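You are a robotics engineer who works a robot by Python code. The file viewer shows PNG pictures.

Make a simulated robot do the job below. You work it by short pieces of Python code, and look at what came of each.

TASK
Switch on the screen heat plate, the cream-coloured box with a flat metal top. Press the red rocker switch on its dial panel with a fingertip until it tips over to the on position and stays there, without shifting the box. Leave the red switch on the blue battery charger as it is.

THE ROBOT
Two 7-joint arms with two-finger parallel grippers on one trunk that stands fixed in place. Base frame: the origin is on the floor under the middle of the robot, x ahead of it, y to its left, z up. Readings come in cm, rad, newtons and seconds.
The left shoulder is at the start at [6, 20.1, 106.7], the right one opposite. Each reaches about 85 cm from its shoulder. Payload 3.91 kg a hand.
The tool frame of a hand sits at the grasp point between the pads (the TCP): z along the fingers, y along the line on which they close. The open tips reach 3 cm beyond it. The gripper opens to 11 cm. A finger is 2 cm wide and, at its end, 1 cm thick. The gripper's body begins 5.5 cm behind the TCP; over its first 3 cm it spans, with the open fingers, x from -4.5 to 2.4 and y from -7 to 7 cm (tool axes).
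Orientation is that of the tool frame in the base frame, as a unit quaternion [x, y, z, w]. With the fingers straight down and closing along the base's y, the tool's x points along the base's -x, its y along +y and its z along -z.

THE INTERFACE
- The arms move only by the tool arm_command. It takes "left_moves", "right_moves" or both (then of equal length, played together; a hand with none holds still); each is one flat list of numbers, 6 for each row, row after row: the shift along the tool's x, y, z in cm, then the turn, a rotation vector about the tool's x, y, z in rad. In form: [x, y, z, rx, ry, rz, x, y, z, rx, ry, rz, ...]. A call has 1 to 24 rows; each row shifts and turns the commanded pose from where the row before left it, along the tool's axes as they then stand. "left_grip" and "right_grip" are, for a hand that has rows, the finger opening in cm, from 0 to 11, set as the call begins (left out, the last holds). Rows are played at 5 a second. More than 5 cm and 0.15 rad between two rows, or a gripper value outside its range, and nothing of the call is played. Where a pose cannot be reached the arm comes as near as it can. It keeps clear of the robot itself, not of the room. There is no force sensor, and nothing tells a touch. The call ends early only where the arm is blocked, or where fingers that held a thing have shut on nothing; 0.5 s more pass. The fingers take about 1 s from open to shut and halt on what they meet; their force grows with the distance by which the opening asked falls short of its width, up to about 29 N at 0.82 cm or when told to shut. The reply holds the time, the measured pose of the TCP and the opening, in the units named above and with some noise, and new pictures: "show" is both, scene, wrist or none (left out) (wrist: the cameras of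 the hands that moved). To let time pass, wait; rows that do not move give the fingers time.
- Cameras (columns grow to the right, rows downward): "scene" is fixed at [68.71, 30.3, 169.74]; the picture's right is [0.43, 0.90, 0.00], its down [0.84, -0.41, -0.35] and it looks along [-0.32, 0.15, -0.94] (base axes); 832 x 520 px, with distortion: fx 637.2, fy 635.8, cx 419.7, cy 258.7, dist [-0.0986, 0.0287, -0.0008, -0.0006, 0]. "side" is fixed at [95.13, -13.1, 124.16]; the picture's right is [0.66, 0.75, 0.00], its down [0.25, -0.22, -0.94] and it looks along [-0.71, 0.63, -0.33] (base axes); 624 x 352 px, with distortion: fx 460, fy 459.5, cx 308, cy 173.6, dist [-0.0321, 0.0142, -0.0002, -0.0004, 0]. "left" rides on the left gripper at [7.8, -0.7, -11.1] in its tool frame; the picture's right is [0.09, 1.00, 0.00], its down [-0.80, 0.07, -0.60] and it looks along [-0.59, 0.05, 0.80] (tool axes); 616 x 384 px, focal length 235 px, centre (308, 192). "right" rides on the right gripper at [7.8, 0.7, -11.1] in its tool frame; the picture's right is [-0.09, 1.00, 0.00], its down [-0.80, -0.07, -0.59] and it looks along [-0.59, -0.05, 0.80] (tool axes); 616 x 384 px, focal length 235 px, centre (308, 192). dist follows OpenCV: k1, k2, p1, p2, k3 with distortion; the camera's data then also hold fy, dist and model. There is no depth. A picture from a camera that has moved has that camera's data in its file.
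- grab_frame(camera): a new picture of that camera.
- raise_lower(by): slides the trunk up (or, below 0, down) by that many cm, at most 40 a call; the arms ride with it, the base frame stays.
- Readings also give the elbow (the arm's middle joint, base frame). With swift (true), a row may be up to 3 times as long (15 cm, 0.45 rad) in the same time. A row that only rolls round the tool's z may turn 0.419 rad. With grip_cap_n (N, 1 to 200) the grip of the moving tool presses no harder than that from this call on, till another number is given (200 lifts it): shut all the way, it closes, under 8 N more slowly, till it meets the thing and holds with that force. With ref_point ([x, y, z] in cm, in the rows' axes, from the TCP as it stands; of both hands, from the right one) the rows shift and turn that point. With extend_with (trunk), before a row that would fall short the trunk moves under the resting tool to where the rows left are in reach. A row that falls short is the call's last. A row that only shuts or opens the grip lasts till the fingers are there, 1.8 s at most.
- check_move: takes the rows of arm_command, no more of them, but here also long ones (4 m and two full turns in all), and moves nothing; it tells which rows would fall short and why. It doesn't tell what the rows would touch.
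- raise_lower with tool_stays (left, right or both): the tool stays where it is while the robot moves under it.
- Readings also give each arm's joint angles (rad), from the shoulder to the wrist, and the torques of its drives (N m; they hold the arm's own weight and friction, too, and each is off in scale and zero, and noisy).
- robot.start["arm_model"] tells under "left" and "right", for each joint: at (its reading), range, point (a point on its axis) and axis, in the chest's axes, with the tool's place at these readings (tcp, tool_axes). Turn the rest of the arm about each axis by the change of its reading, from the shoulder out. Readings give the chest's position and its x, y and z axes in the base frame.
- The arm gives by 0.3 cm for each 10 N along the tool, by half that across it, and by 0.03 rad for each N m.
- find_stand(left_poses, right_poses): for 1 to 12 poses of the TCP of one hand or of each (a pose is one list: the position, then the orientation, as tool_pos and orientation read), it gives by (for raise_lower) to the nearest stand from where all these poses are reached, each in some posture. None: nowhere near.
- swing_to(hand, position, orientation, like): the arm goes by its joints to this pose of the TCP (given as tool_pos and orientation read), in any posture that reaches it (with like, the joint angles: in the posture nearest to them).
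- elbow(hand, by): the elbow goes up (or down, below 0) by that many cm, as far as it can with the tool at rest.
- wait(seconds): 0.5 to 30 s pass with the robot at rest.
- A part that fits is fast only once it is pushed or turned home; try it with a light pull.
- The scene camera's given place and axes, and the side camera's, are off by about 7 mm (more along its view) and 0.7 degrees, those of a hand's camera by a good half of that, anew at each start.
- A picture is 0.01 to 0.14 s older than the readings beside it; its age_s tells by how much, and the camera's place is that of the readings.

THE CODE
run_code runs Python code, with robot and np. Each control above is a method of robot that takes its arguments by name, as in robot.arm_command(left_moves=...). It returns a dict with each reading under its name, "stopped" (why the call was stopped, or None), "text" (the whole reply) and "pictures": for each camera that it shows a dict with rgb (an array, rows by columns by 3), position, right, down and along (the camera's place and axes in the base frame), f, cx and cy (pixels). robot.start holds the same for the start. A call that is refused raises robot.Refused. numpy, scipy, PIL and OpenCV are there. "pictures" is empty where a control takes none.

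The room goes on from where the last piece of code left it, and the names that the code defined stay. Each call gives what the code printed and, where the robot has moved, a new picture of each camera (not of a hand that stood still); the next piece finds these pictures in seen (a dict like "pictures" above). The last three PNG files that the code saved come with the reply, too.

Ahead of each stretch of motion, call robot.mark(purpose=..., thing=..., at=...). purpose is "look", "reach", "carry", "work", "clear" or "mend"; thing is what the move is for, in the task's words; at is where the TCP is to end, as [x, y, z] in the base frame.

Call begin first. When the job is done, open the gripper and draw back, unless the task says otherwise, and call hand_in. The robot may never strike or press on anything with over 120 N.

Request:
begin()

```text
The code runs in /workdir/runs/start0.
time_s: 0.0
left_tool_pos: [32.4, 47.88, 109.67]
left_orientation: [0.0, 1.0, -0.001, -0.001]
left_opening: 11.0
left_joint angles: [0.466, 0.017, -0.131, 1.623, -0.295, 1.309, -0.548]
left_joint torques: [-2.18, -9.46, 2.21, -5.58, -0.05, 0.06, 0.03]
left_elbow: [6.48, 31.74, 138.61]
right_tool_pos: [44.14, 5.94, 104.57]
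right_orientation: [-0.001, 1.0, 0.0, -0.001]
right_opening: 10.97
right_joint angles: [-0.768, 0.733, -0.138, 1.407, -0.194, 1.227, 0.74]
right_joint torques: [-2.5, -13.39, 0.77, -6.56, 0.03, -0.03, 0.06]
right_elbow: [22.61, -14.31, 135.67]
trunk travel left (down, up): [-51.1, 7.9]
chest position: [0.07, 0.17, 106.66]
chest axes: [[1.0, 0.0004, -0.0014], [-0.0004, 1.0, -0.0012], [0.0014, 0.0012, 1.0]]
at 0 s; pictures: scene, right, left, side
```

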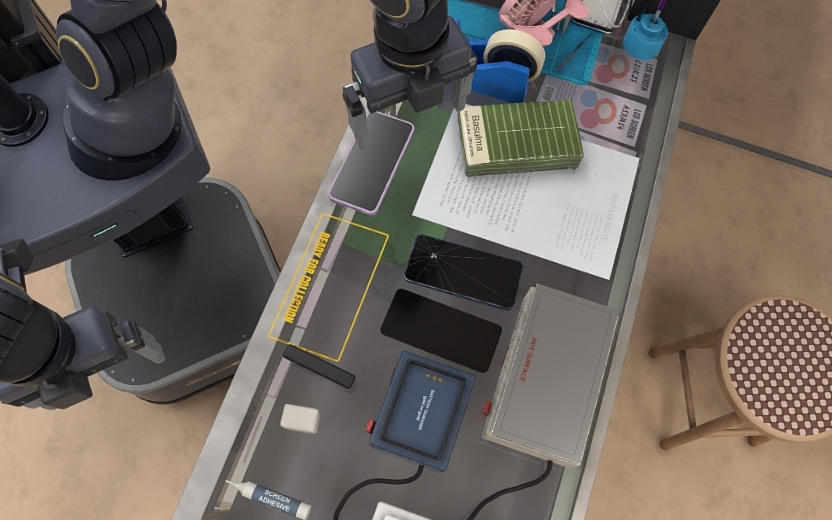

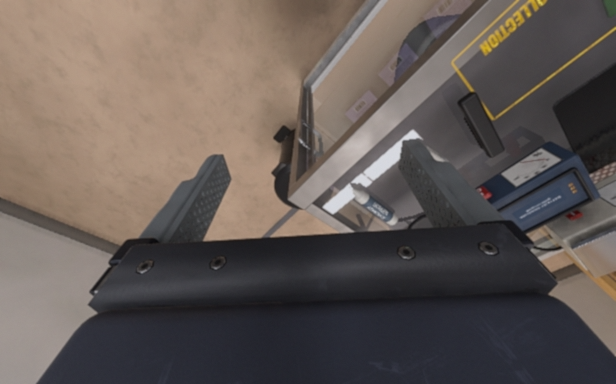

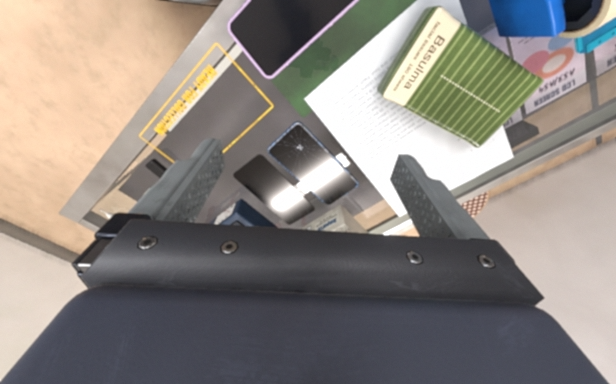

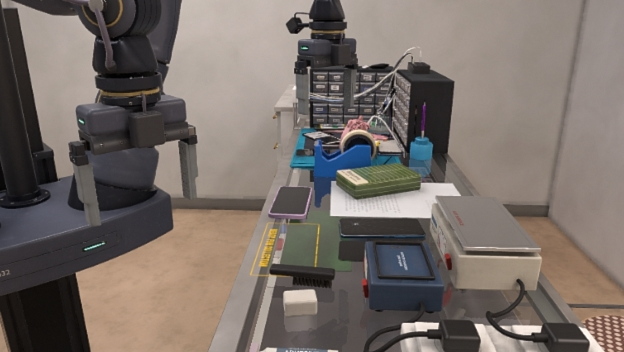

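```python
import cv2, numpy as np
from PIL import Image
S=robot.start
print(S.keys())
P=S['pictures']
for k,v in P.items():
    print(k,{a:(b if a!='rgb' else b.shape) for a,b in v.items()})
def crop(p,box,s,name):
    im=Image.fromarray(p['rgb']).crop(box)
    im=im.resize((im.width*s,im.height*s),Image.BICUBIC); im.save(name)
crop(P['scene'],(340,260,640,520),4,'a.png')
crop(P['side'],(340,170,570,340),5,'b.png')
crop(P['right'],(456,110,616,270),6,'c.png')
print(S['arm_model'])
```

```text
dict_keys(['stopped', 'text', 'time_s', 'left_tool_pos', 'left_orientation', 'left_opening', 'left_joint angles', 'left_joint torques', 'left_elbow', 'right_tool_pos', 'right_orientation', 'right_opening', 'right_joint angles', 'right_joint torques', 'right_elbow', 'trunk travel left (down, up)', 'chest position', 'chest axes', 'pictures', 'arm_model'])
scene {'position': array([ 68.71,  30.3 , 169.74]), 'right': array([0.4345, 0.9007, 0.    ]), 'down': array([ 0.8435, -0.4069, -0.3505]), 'along': array([-0.3157,  0.1523, -0.9365]), 'f': 637.2, 'cx': 419.7, 'cy': 258.7, 'fy': 635.8, 'dist': array([-0.0986,  0.0287, -0.0008, -0.0006,  0.    ]), 'model': 'radial', 'age_s': 0.024, 'rgb': (520, 832, 3)}
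right {'position': array([ 36.35,   6.6 , 115.85]), 'right': array([8.690e-02, 9.962e-01, 6.000e-04]), 'down': array([ 0.8016, -0.0702,  0.5937]), 'along': array([ 0.5915, -0.0512, -0.8046]), 'f': 235.3, 'cx': 308.0, 'cy': 192.0, 'age_s': 0.021, 'rgb': (384, 616, 3)}
left {'position': array([ 24.78,  47.12, 120.7 ]), 'right': array([-0.0892,  0.9961, -0.0015]), 'down': array([0.8009, 0.0726, 0.5945]), 'along': array([ 0.5922,  0.0519, -0.8041]), 'f': 235.3, 'cx': 308.0, 'cy': 192.0, 'age_s': 0.042, 'rgb': (384, 616, 3)}
side {'position': array([ 95.13, -13.1 , 124.16]), 'right': array([0.6635, 0.7482, 0.    ]), 'down': array([ 0.2488, -0.2206, -0.9431]), 'along': array([-0.7056,  0.6257, -0.3325]), 'f': 460.0, 'cx': 308.0, 'cy': 173.6, 'fy': 459.5, 'dist': array([-0.0321,  0.0142, -0.0002, -0.0004,  0.    ]), 'model': 'radial', 'age_s': 0.026, 'rgb': (352, 624, 3)}
{'left': {'at': [0.46583, 0.01745, -0.13177, 1.62368, -0.29531, 1.309, -0.54768], 'range': [[-2.25147, 2.25147], [-1.46608, 2.05949], [-2.56563, 2.56563], [0.03491, 2.6529], [-2.86234, 2.86234], [-2.00713, 2.00713], [-3.00197, 3.00197]], 'point': [[5.87, 14.51, -15.07], [5.85, 20.01, 0.05], [5.99, 23.55, 9.56], [6.33, 31.81, 31.73], [14.56, 36.84, 29.16], [32.06, 47.53, 23.72], [32.08, 47.53, 16.72]], 'axis': [[-0.0014, 0.3418, 0.9398], [-0.4488, 0.8396, -0.306], [-0.0142, -0.3491, -0.937], [-0.5623, 0.7777, -0.2812], [-0.8249, -0.5037, 0.2565], [-0.5211, 0.8535, 0.0001], [-0.002, -0.0013, 1.0]], 'slides': [False, False, False, False, False, False, False], 'tcp': [32.1, 47.55, 3.22], 'tool_axes': [[-1.0, -0.0003, -0.002], [-0.0003, 1.0, 0.0013], [0.002, 0.0013, -1.0]]}, 'right': {'at': [-0.76725, 0.73374, -0.13823, 1.40761, -0.1946, 1.22732, 0.73985], 'range': [[-2.25147, 2.25147], [-1.46608, 2.05949], [-2.56563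, 2.56563], [0.03491, 2.6529], [-2.86234, 2.86234], [-2.00713, 2.00713], [-3.00197, 3.00197]], 'point': [[5.87, -14.73, -15.11], [5.85, -20.27, 0.01], [10.72, -18.43, 8.71], [22.1, -14.15, 29.01], [29.04, -7.81, 25.67], [43.8, 5.68, 18.57], [43.81, 5.69, 11.57]], 'axis': [[0.0014, 0.344, -0.939], [-0.6945, 0.6759, 0.2466], [0.4808, 0.181, 0.858], [-0.6141, 0.7679, 0.1822], [0.6957, 0.6357, -0.3345], [-0.6746, 0.7382, 0.0], [0.0018, 0.0016, -1.0]], 'slides': [False, False, False, False, False, False, False], 'tcp': [43.84, 5.71, -1.93], 'tool_axes': [[-1.0, -0.0005, -0.0018], [-0.0005, 1.0, 0.0016], [0.0018, 0.0016, -1.0]]}}
at 0 s; pictures: a.png, b.png, c.png
```

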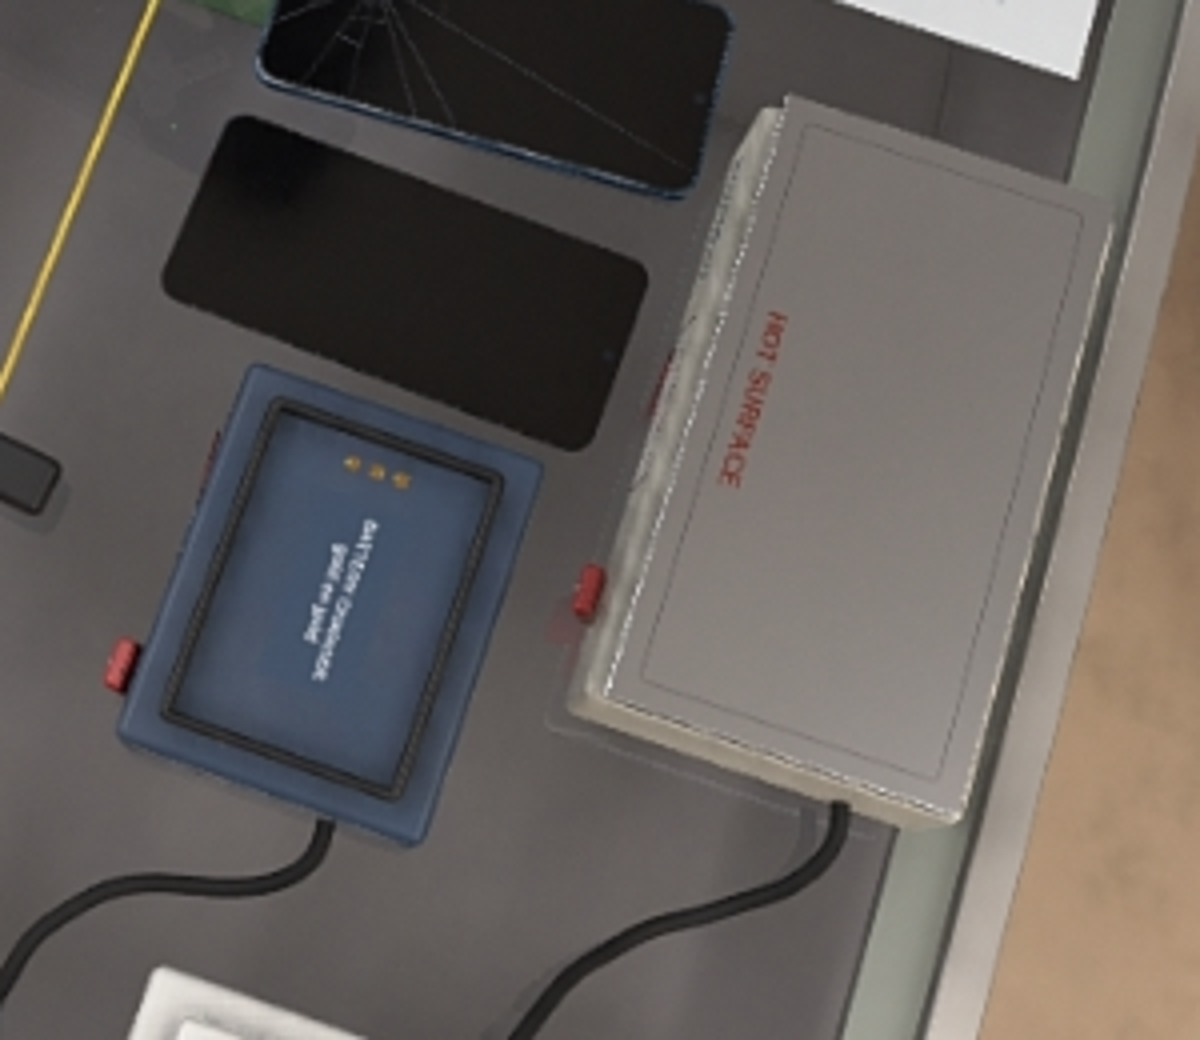

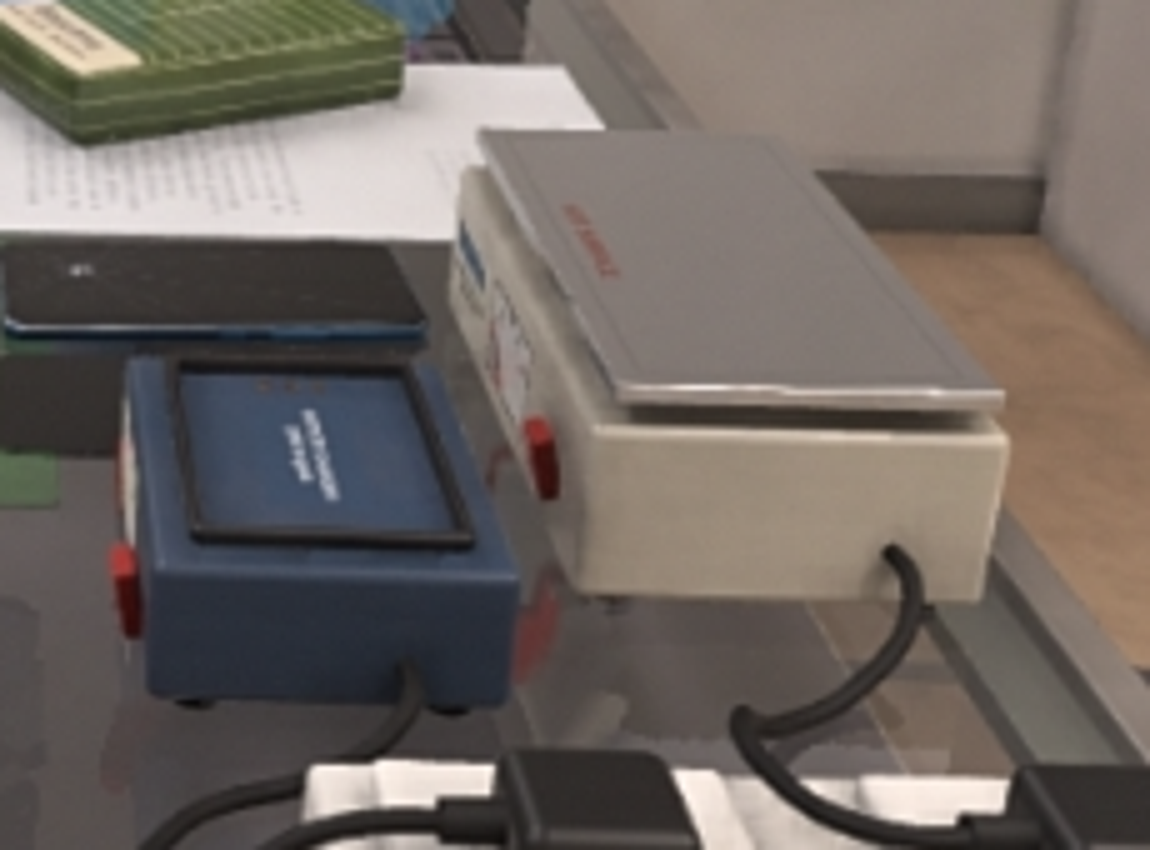

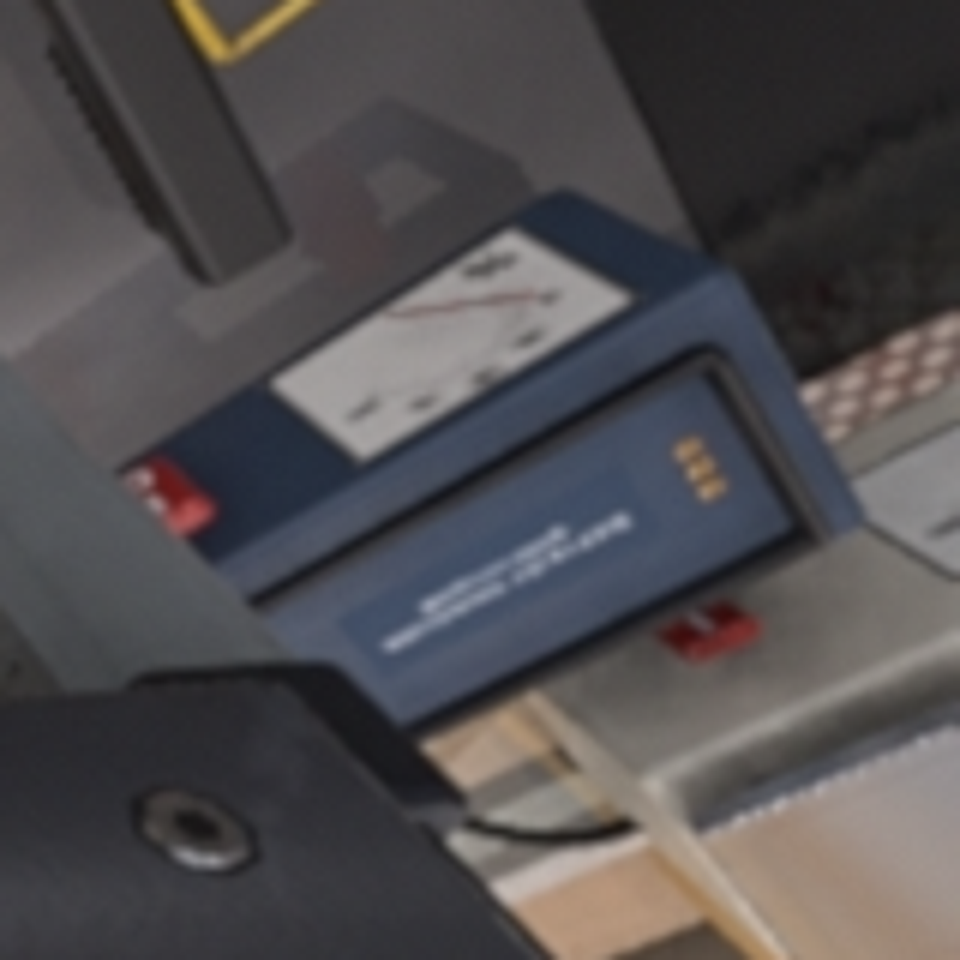

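```python
def ray(p,uv):
    K=np.array([[p['f'],0,p['cx']],[0,p.get('fy',p['f']),p['cy']],[0,0,1.]])
    d=p.get('dist',None)
    if d is None: d=np.zeros(5)
    n=cv2.undistortPoints(np.array([[uv]],float),K,np.array(d,float))[0,0]
    v=n[0]*np.array(p['right'])+n[1]*np.array(p['down'])+np.array(p['along'])
    return np.array(p['position'],float),v/np.linalg.norm(v)
def proj(p,X):
    X=np.atleast_2d(np.array(X,float))-p['position']
    c=np.stack([X@p['right'],X@p['down'],X@p['along']],1)
    K=np.array([[p['f'],0,p['cx']],[0,p.get('fy',p['f']),p['cy']],[0,0,1.]])
    d=p.get('dist',None)
    if d is None: d=np.zeros(5)
    return cv2.projectPoints(c,np.zeros(3),np.zeros(3),K,np.array(d,float))[0][:,0]
def tri(obs):
    A=np.zeros((3,3));b=np.zeros(3)
    rs=[ray(p,uv) for p,uv in obs]
    for o,v in rs:
        M=np.eye(3)-np.outer(v,v);A+=M;b+=M@o
    X=np.linalg.solve(A,b)
    return X,[round(float(np.linalg.norm(np.cross(X-o,v))),2) for o,v in rs]
def onz(p,uv,z):
    o,v=ray(p,uv);return o+v*(z-o[2])/v[2]
def avg(cam,n=8):
    ims=[]
    for i in range(n):
        r=robot.grab_frame(camera=cam)
        p=r['pictures'][cam]
        ims.append(p['rgb'].astype(float))
    q=dict(p);q['rgb']=np.clip(np.mean(ims,0),0,255).astype(np.uint8);return q
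A0={c:avg(c,6) for c in ['scene','side','right']}
def cropg(p,box,s,name,step=10):
    im=Image.fromarray(p['rgb']).crop(box)
    im=np.array(im.resize((im.width*s,im.height*s),Image.BICUBIC))
    for x in range(-(-box[0]//step)*step,box[2],step):
        X=int((x-box[0]+.5)*s);cv2.line(im,(X,0),(X,12),(0,255,0),1);cv2.putText(im,str(x),(X-12,24),0,.4,(0,255,0),1)
    for y in range(-(-box[1]//step)*step,box[3],step):
        Y=int((y-box[1]+.5)*s);cv2.line(im,(0,Y),(12,Y),(0,255,0),1);cv2.putText(im,str(y),(14,Y+4),0,.4,(0,255,0),1)
    Image.fromarray(im).save(name)
cropg(A0['scene'],(460,380,530,450),14,'a.png')
cropg(A0['side'],(420,230,490,300),14,'b.png')
cropg(A0['right'],(546,190,616,260),14,'c.png')
sc=lambda x,y:(340+x/4-.5,260+y/4-.5)
sd=lambda x,y:(340+x/5-.5,170+y/5-.5)
rt=lambda x,y:(456+x/6-.5,110+y/6-.5)
pts={'plate NL':(sc(606,692),sd(617,386)),'plate NR':(sc(965,815),sd(1003,391)),'plate FL':(sc(787,94),sd(479,130)),'plate FR':(sc(1116,200),sd(775,134)),
'sw':(sc(590,590),sd(540,428)),'chsw':(sc(122,665),sd(123,555)),
'ch NL':(sc(117,735),sd(145,572)),'ch NR':(sc(420,845),sd(519,573)),'ch FL':(sc(252,362),sd(128,357)),'ch FR':(sc(545,460),sd(437,360)),
'body NL':(sc(582,695),sd(595,428))}
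for k,(a,b) in pts.items():
    X,e=tri([(P['scene'],a),(P['side'],b)]);print(k,X.round(2),e,proj(P['right'],X).round(1))
```

```text
plate NL [66.48 40.97 93.08] [0.32, 0.32] [[560.2 248.3]]
plate NR [74.13 48.63 93.2 ] [0.17, 0.17] [[584.4 277. ]]
plate FL [52.56 54.94 92.85] [0.37, 0.37] [[763.2 154.7]]
plate FR [60.11 62.54 92.9 ] [0.23, 0.23] [[766.4 203.9]]
sw [63.42 42.42 89.92] [0.34, 0.34] [[563.3 217.5]]
chsw [59.19 28.5  89.48] [0.42, 0.42] [[474.6 199.8]]
ch NL [61.03 27.45 90.25] [0.3, 0.3] [[465.9 213.5]]
ch NR [67.95 34.25 90.61] [0.32, 0.32] [[497.5 244.6]]
ch FL [52.48 36.14 90.26] [0.44, 0.44] [[561.4 156.3]]
ch FR [59.28 42.98 90.39] [0.38, 0.38] [[587.4 197.2]]
body NL [66.22 40.47 91.83] [0.34, 0.34] [[550.4 240.8]]
at 0 s; pictures: a.png, b.png, c.png
```

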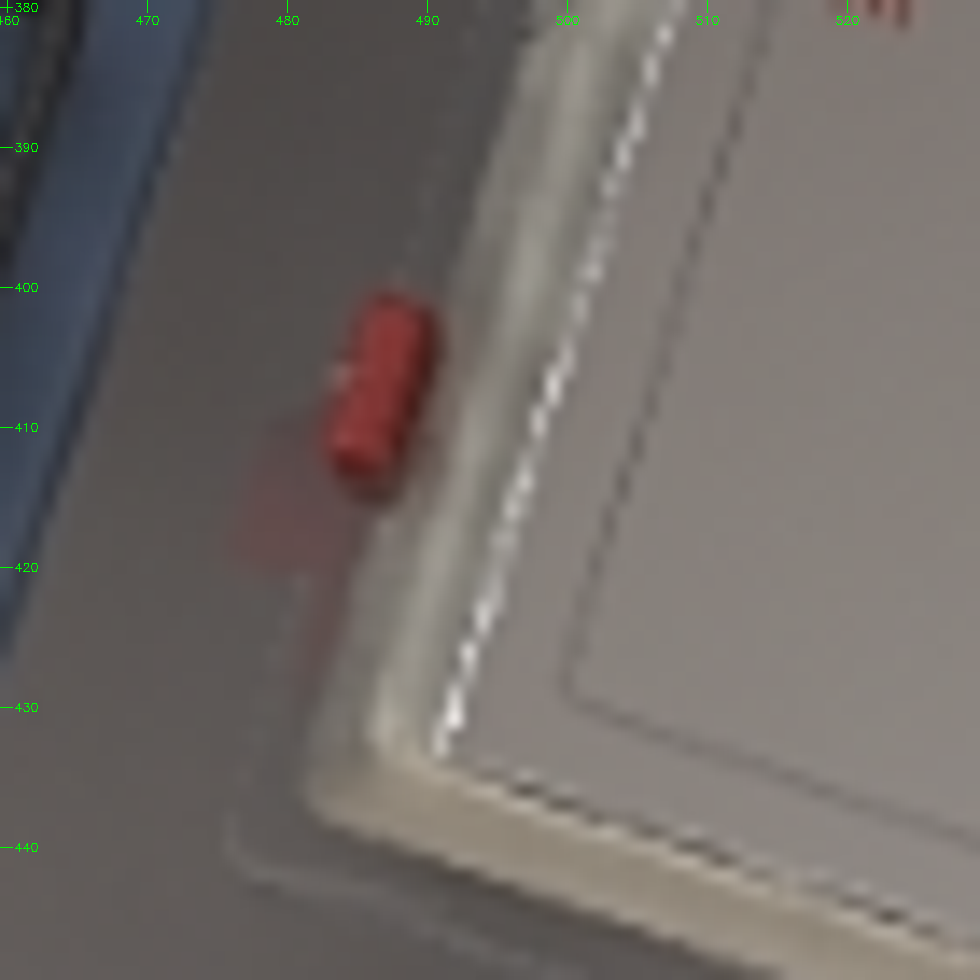

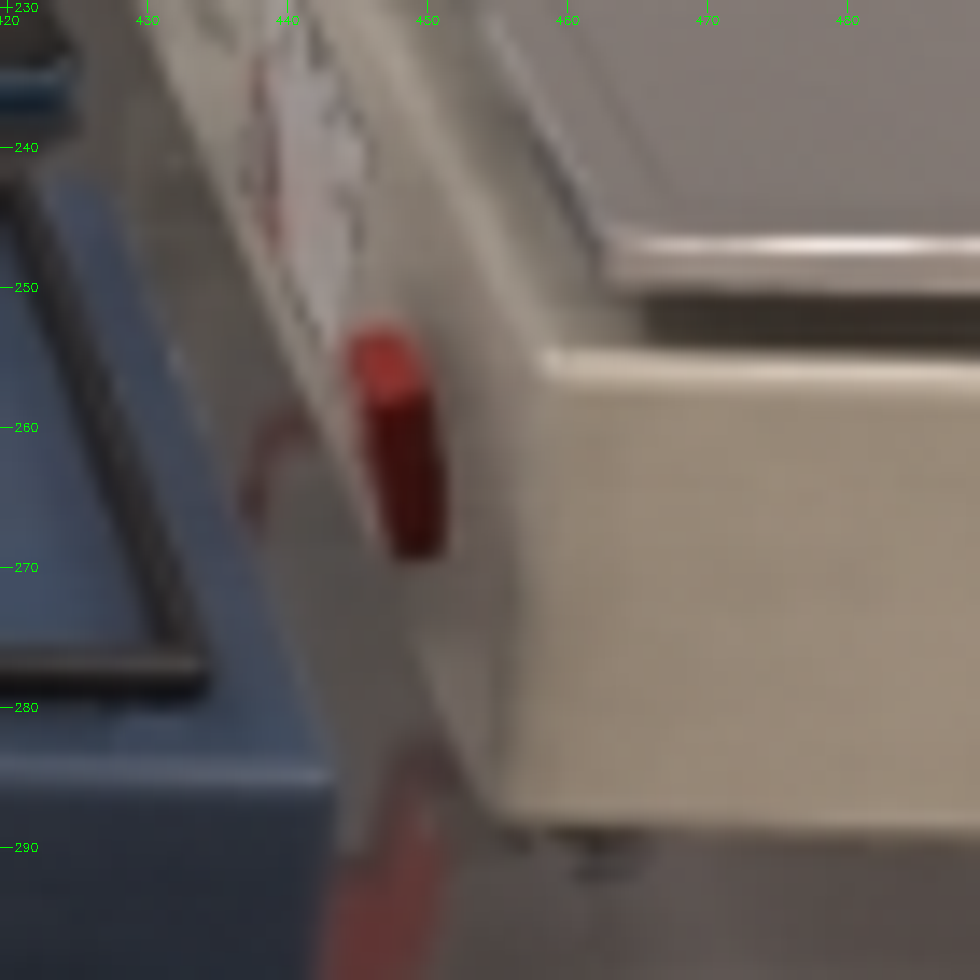

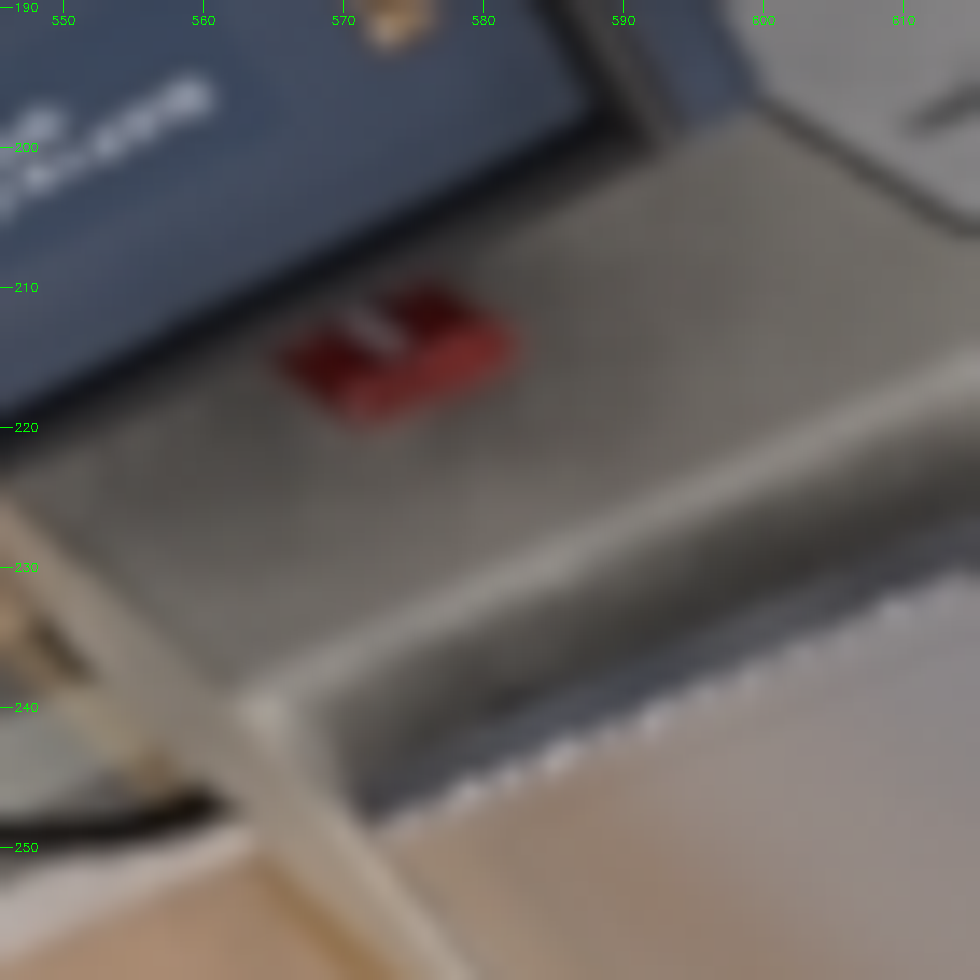

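```python
A0['left']=avg('left',6)
cropg(A0['side'],(60,110,220,240),7,'a.png')
cropg(A0['left'],(110,120,250,240),8,'b.png')
cropg(A0['left'],(370,135,510,255),8,'c.png')
```

```text
at 0 s; pictures: a.png, b.png, c.png
```

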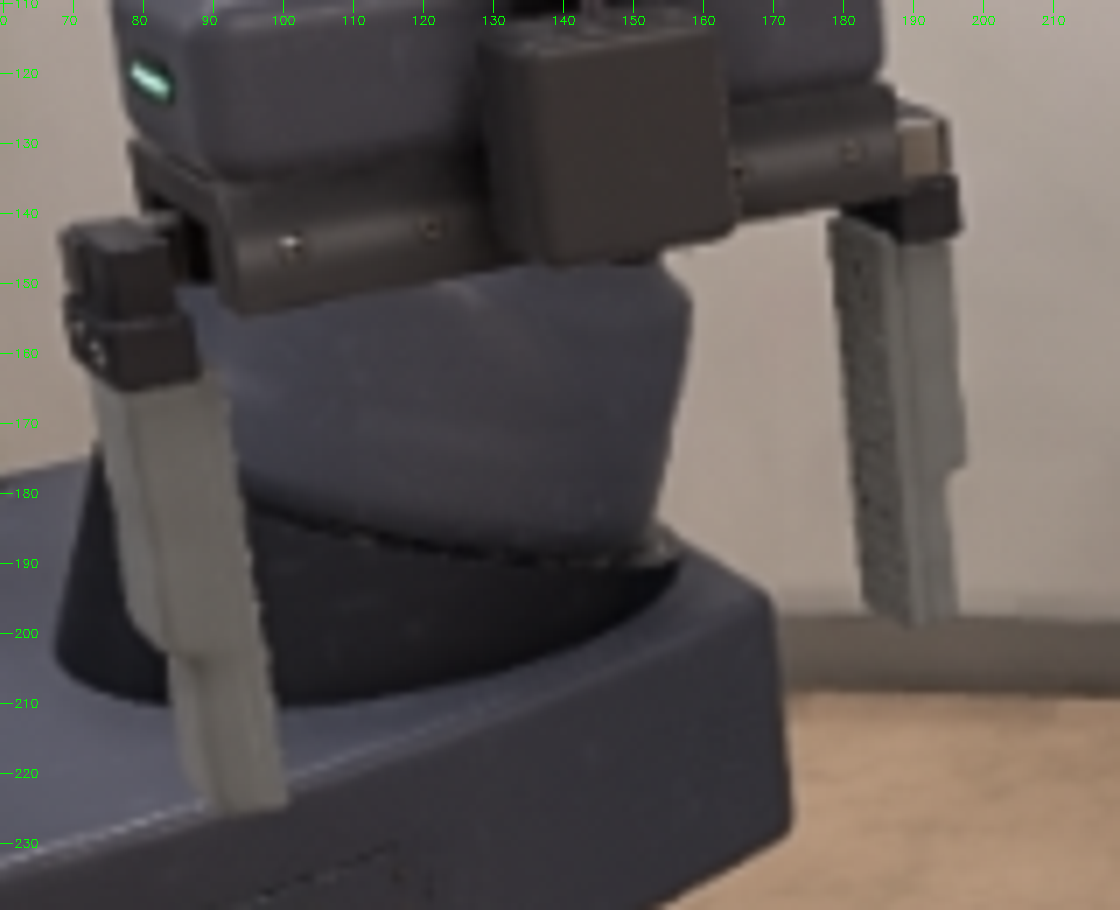

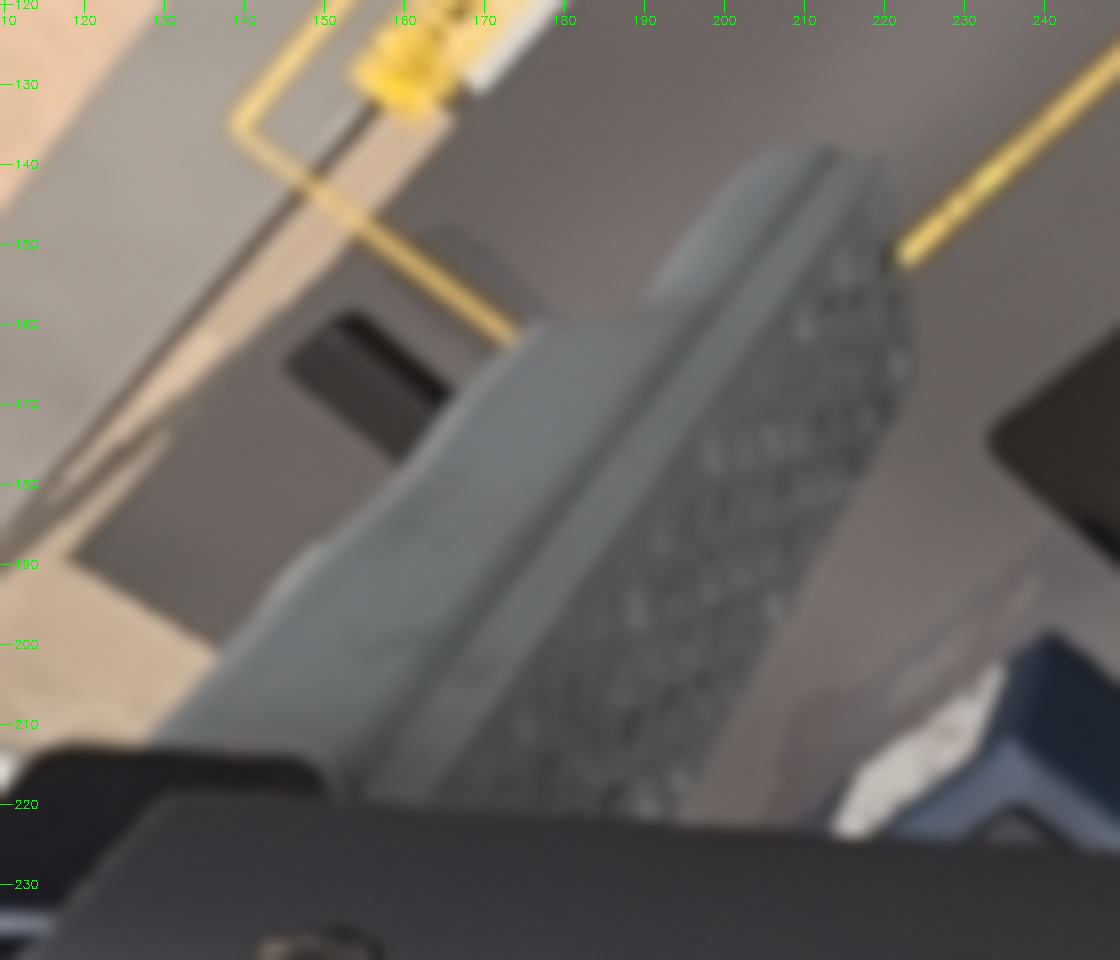

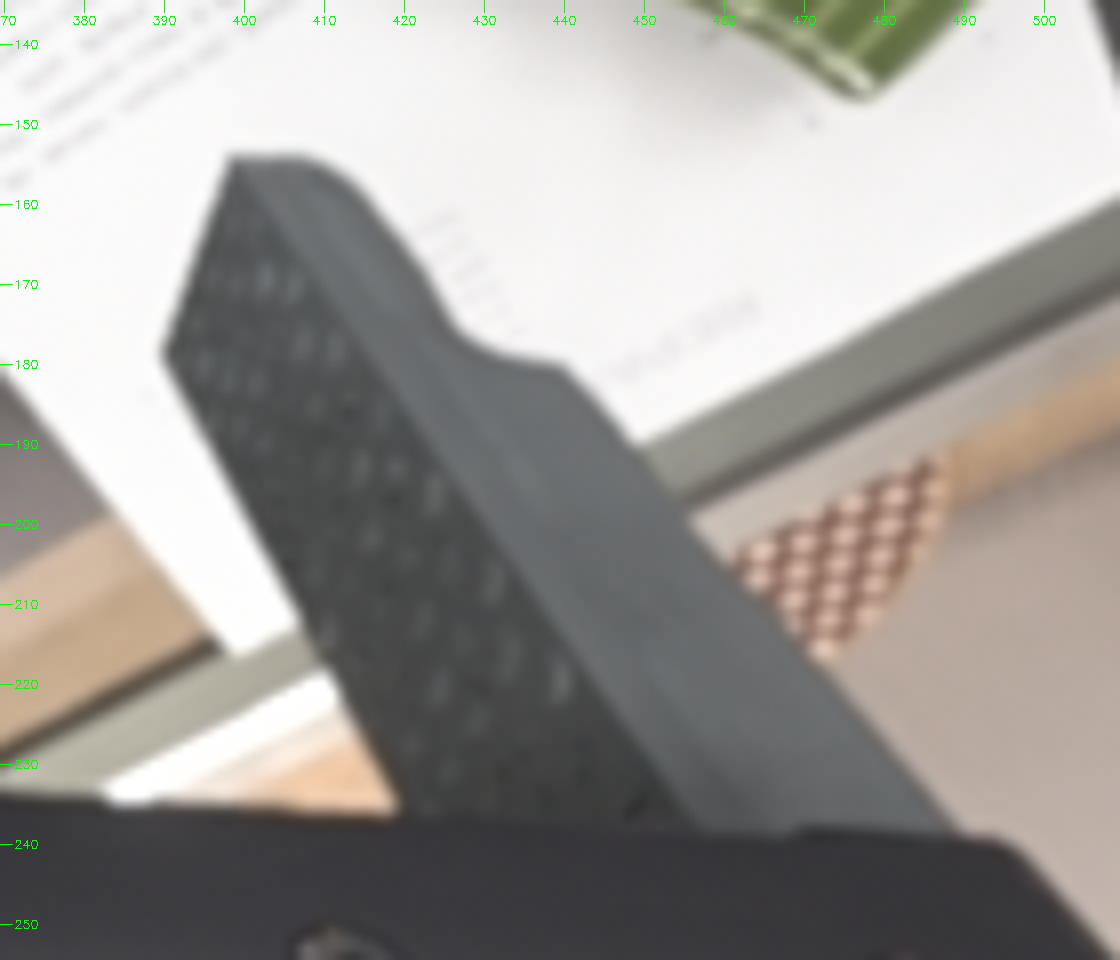

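```python
from scipy.spatial.transform import Rotation as Rot
def pose(r,h): return np.array(r[h+'_tool_pos'],float),Rot.from_quat(r[h+'_orientation']).as_matrix()
def tips(r,h):
    p,R=pose(r,h);o=r[h+'_opening']/2
    return {(sx,sy,t):p+R@np.array([sx,sy*(o+t),3]) for sx in(-1,1) for sy in(-1,1) for t in (0,1)}
for cam,h in [('left','left'),('right','right'),('side','right'),('side','left'),('scene','right'),('scene','left')]:
    print(cam,h)
    for k,X in tips(S,h).items(): print('  ',k,proj(P[cam],X)[0].round(1))
cropg(A0['scene'],(320,60,480,170),7,'a.png')
cropg(A0['scene'],(90,310,190,390),10,'b.png')
cropg(A0['side'],(280,40,380,130),10,'c.png')
r=robot.grab_frame(camera='left');print(r.keys());print(r['text'])
```

```text
left left
   (-1, -1, 0) [228.1 166. ]
   (-1, -1, 1) [213.3 164.9]
   (-1, 1, 0) [385.2 178. ]
   (-1, 1, 1) [398.9 179. ]
   (1, -1, 0) [224.6 138.8]
   (1, -1, 1) [208.5 137.4]
   (1, 1, 0) [393.8 152.7]
   (1, 1, 1) [408.5 153.9]
right right
   (-1, -1, 0) [233.8 178.2]
   (-1, -1, 1) [220.3 179.2]
   (-1, 1, 0) [387.6 166.4]
   (-1, 1, 1) [402.2 165.3]
   (1, -1, 0) [225.6 153.4]
   (1, -1, 1) [211.1 154.5]
   (1, 1, 0) [391.1 139.7]
   (1, 1, 1) [406.8 138.5]
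side right
   (-1, -1, 0) [102.6 226. ]
   (-1, -1, 1) [ 93.4 228.6]
   (-1, 1, 0) [190.9 200.8]
   (-1, 1, 1) [198.  198.8]
   (1, -1, 0) [ 96.6 220.2]
   (1, -1, 1) [ 87.6 222.7]
   (1, 1, 0) [183.4 196.3]
   (1, 1, 1) [190.4 194.4]
side left
   (-1, -1, 0) [311.  112.9]
   (-1, -1, 1) [306.9 113.7]
   (-1, 1, 0) [352.3 105.4]
   (-1, 1, 1) [355.8 104.8]
   (1, -1, 0) [303.8 111.2]
   (1, -1, 1) [299.7 111.9]
   (1, 1, 0) [345.  103.9]
   (1, 1, 1) [348.5 103.3]
scene right
   (-1, -1, 0) [ 76.5 407.5]
   (-1, -1, 1) [ 68.  411.4]
   (-1, 1, 0) [170.2 365.3]
   (-1, 1, 1) [178.7 361.4]
   (1, -1, 0) [ 71.6 390.8]
   (1, -1, 1) [ 63.1 394.6]
   (1, 1, 0) [164.6 349. ]
   (1, 1, 1) [173.  345.3]
scene left
   (-1, -1, 0) [380.3 147.8]
   (-1, -1, 1) [372.2 151.2]
   (-1, 1, 0) [466.4 112.3]
   (-1, 1, 1) [474.  109.2]
   (1, -1, 0) [373.1 134.2]
   (1, -1, 1) [365.1 137.4]
   (1, 1, 0) [458.6  99.3]
   (1, 1, 1) [466.1  96.3]
dict_keys(['stopped', 'text', 'taken', 'pictures'])
taken
at 0 s; pictures: a.png, b.png, c.png
```

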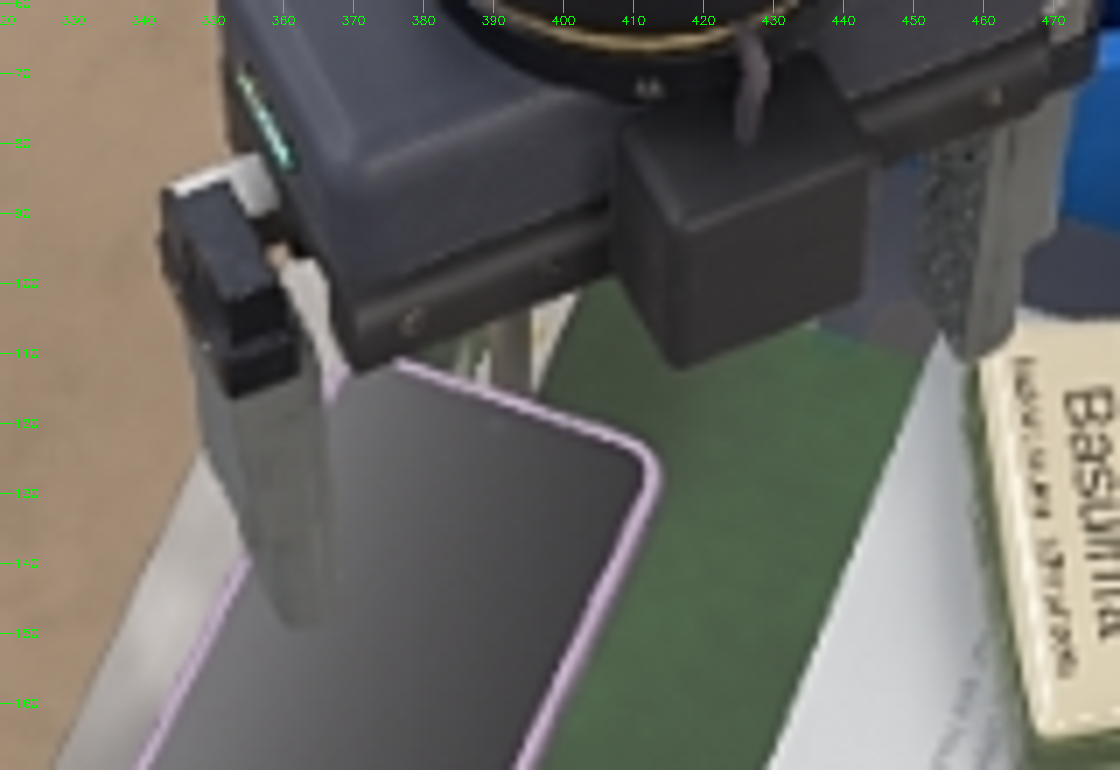

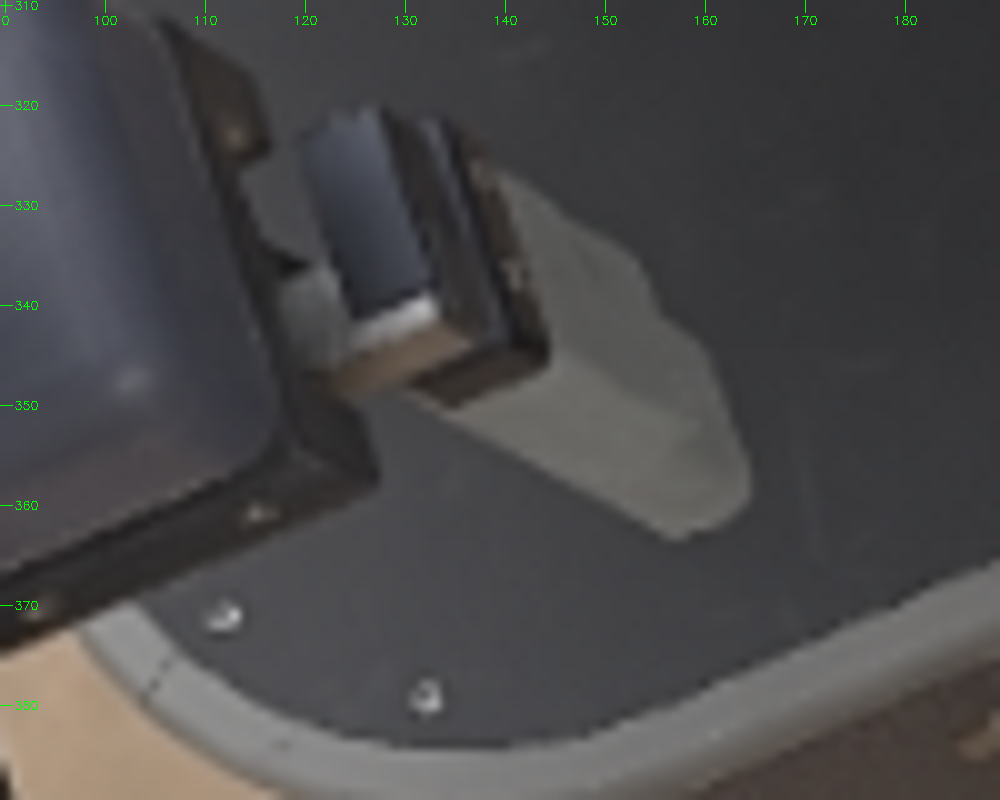

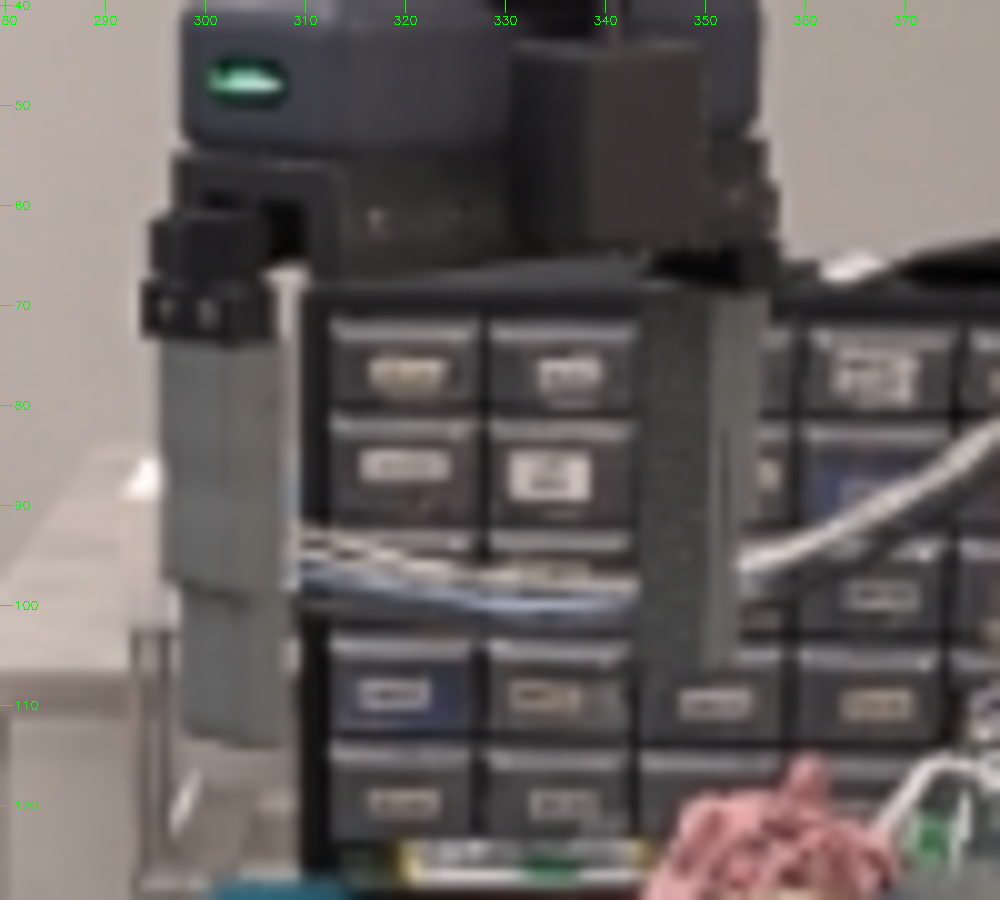

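```python
def mosaic(items,name,h=12,s=10,cols=5):
    tiles=[]
    for p,uv,lab in items:
        x,y=uv
        M=np.array([[1/s,0,x-h+0.5/s],[0,1/s,y-h+0.5/s]])
        t=cv2.warpAffine(p['rgb'],M,(2*h*s,2*h*s),flags=cv2.INTER_CUBIC|cv2.WARP_INVERSE_MAP)
        c=h*s
        for a,b in [((c-14,c),(c-5,c)),((c+5,c),(c+14,c)),((c,c-14),(c,c-5)),((c,c+5),(c,c+14))]: cv2.line(t,a,b,(0,255,0),1)
        cv2.putText(t,lab,(3,14),0,.45,(0,255,255),1)
        cv2.rectangle(t,(0,0),(2*c-1,2*c-1),(255,255,255),1)
        tiles.append(t)
    while len(tiles)%cols: tiles.append(np.zeros_like(tiles[0]))
    Image.fromarray(np.vstack([np.hstack(tiles[i:i+cols]) for i in range(0,len(tiles),cols)])).save(name)
L={
'y1':{'scene':(323,214),'left':(219,44),'side':(267,223)},
'y2':{'scene':(388,236),'left':(272.5,105),'side':(318,224)},
'y3':{'scene':(339.5,360),'right':(494,119)},
'y4':{'scene':(269.5,336.5),'left':(139,135),'right':(453,63),'side':(250.5,274)},
'pap1':{'scene':(412.5,215),'left':(305,97),'side':(330,215)},
'pap2':{'scene':(639,158),'left':(513,156),'side':(453,183)},
'crack':{'scene':(433,256),'left':(299,147),'side':(356,223.5)},
'pin':{'scene':(433.7,377.2),'right':(572,188),'side':(398,246.7)},
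'plNL':{'scene':(490.7,433.3),'side':(462.8,246.8),'right':(571.5,248.5)},
'plNR':{'scene':sc(965,815),'side':sd(1003,391)},
'plFL':{'scene':sc(787,94),'side':sd(479,130)},
'plFR':{'scene':sc(1116,200),'side':sd(775,134)},
'sw':{'scene':(486.4,406.9),'side':(447,255.6),'right':(575.7,215.9)},
'bodyNL':{'scene':(487,433),'side':(459,255.3),'right':(564,240)},
'glue':{'scene':(226,481),'right':(351,184)},
}
for cam,nm in [('scene','a.png'),('side','b.png')]:
    mosaic([(A0[cam],v[cam],k+' '+cam) for k,v in L.items() if cam in v],nm)
mosaic([(A0[cam],v[cam],k+' '+cam) for cam in('left','right') for k,v in L.items() if cam in v]+[(A0['right'],uv,'tip') for uv in [(222.5,153.5),(230.5,178),(402,140),(399,167)]],'c.png')
```

```text
at 0 s; pictures: a.png, b.png, c.png
```

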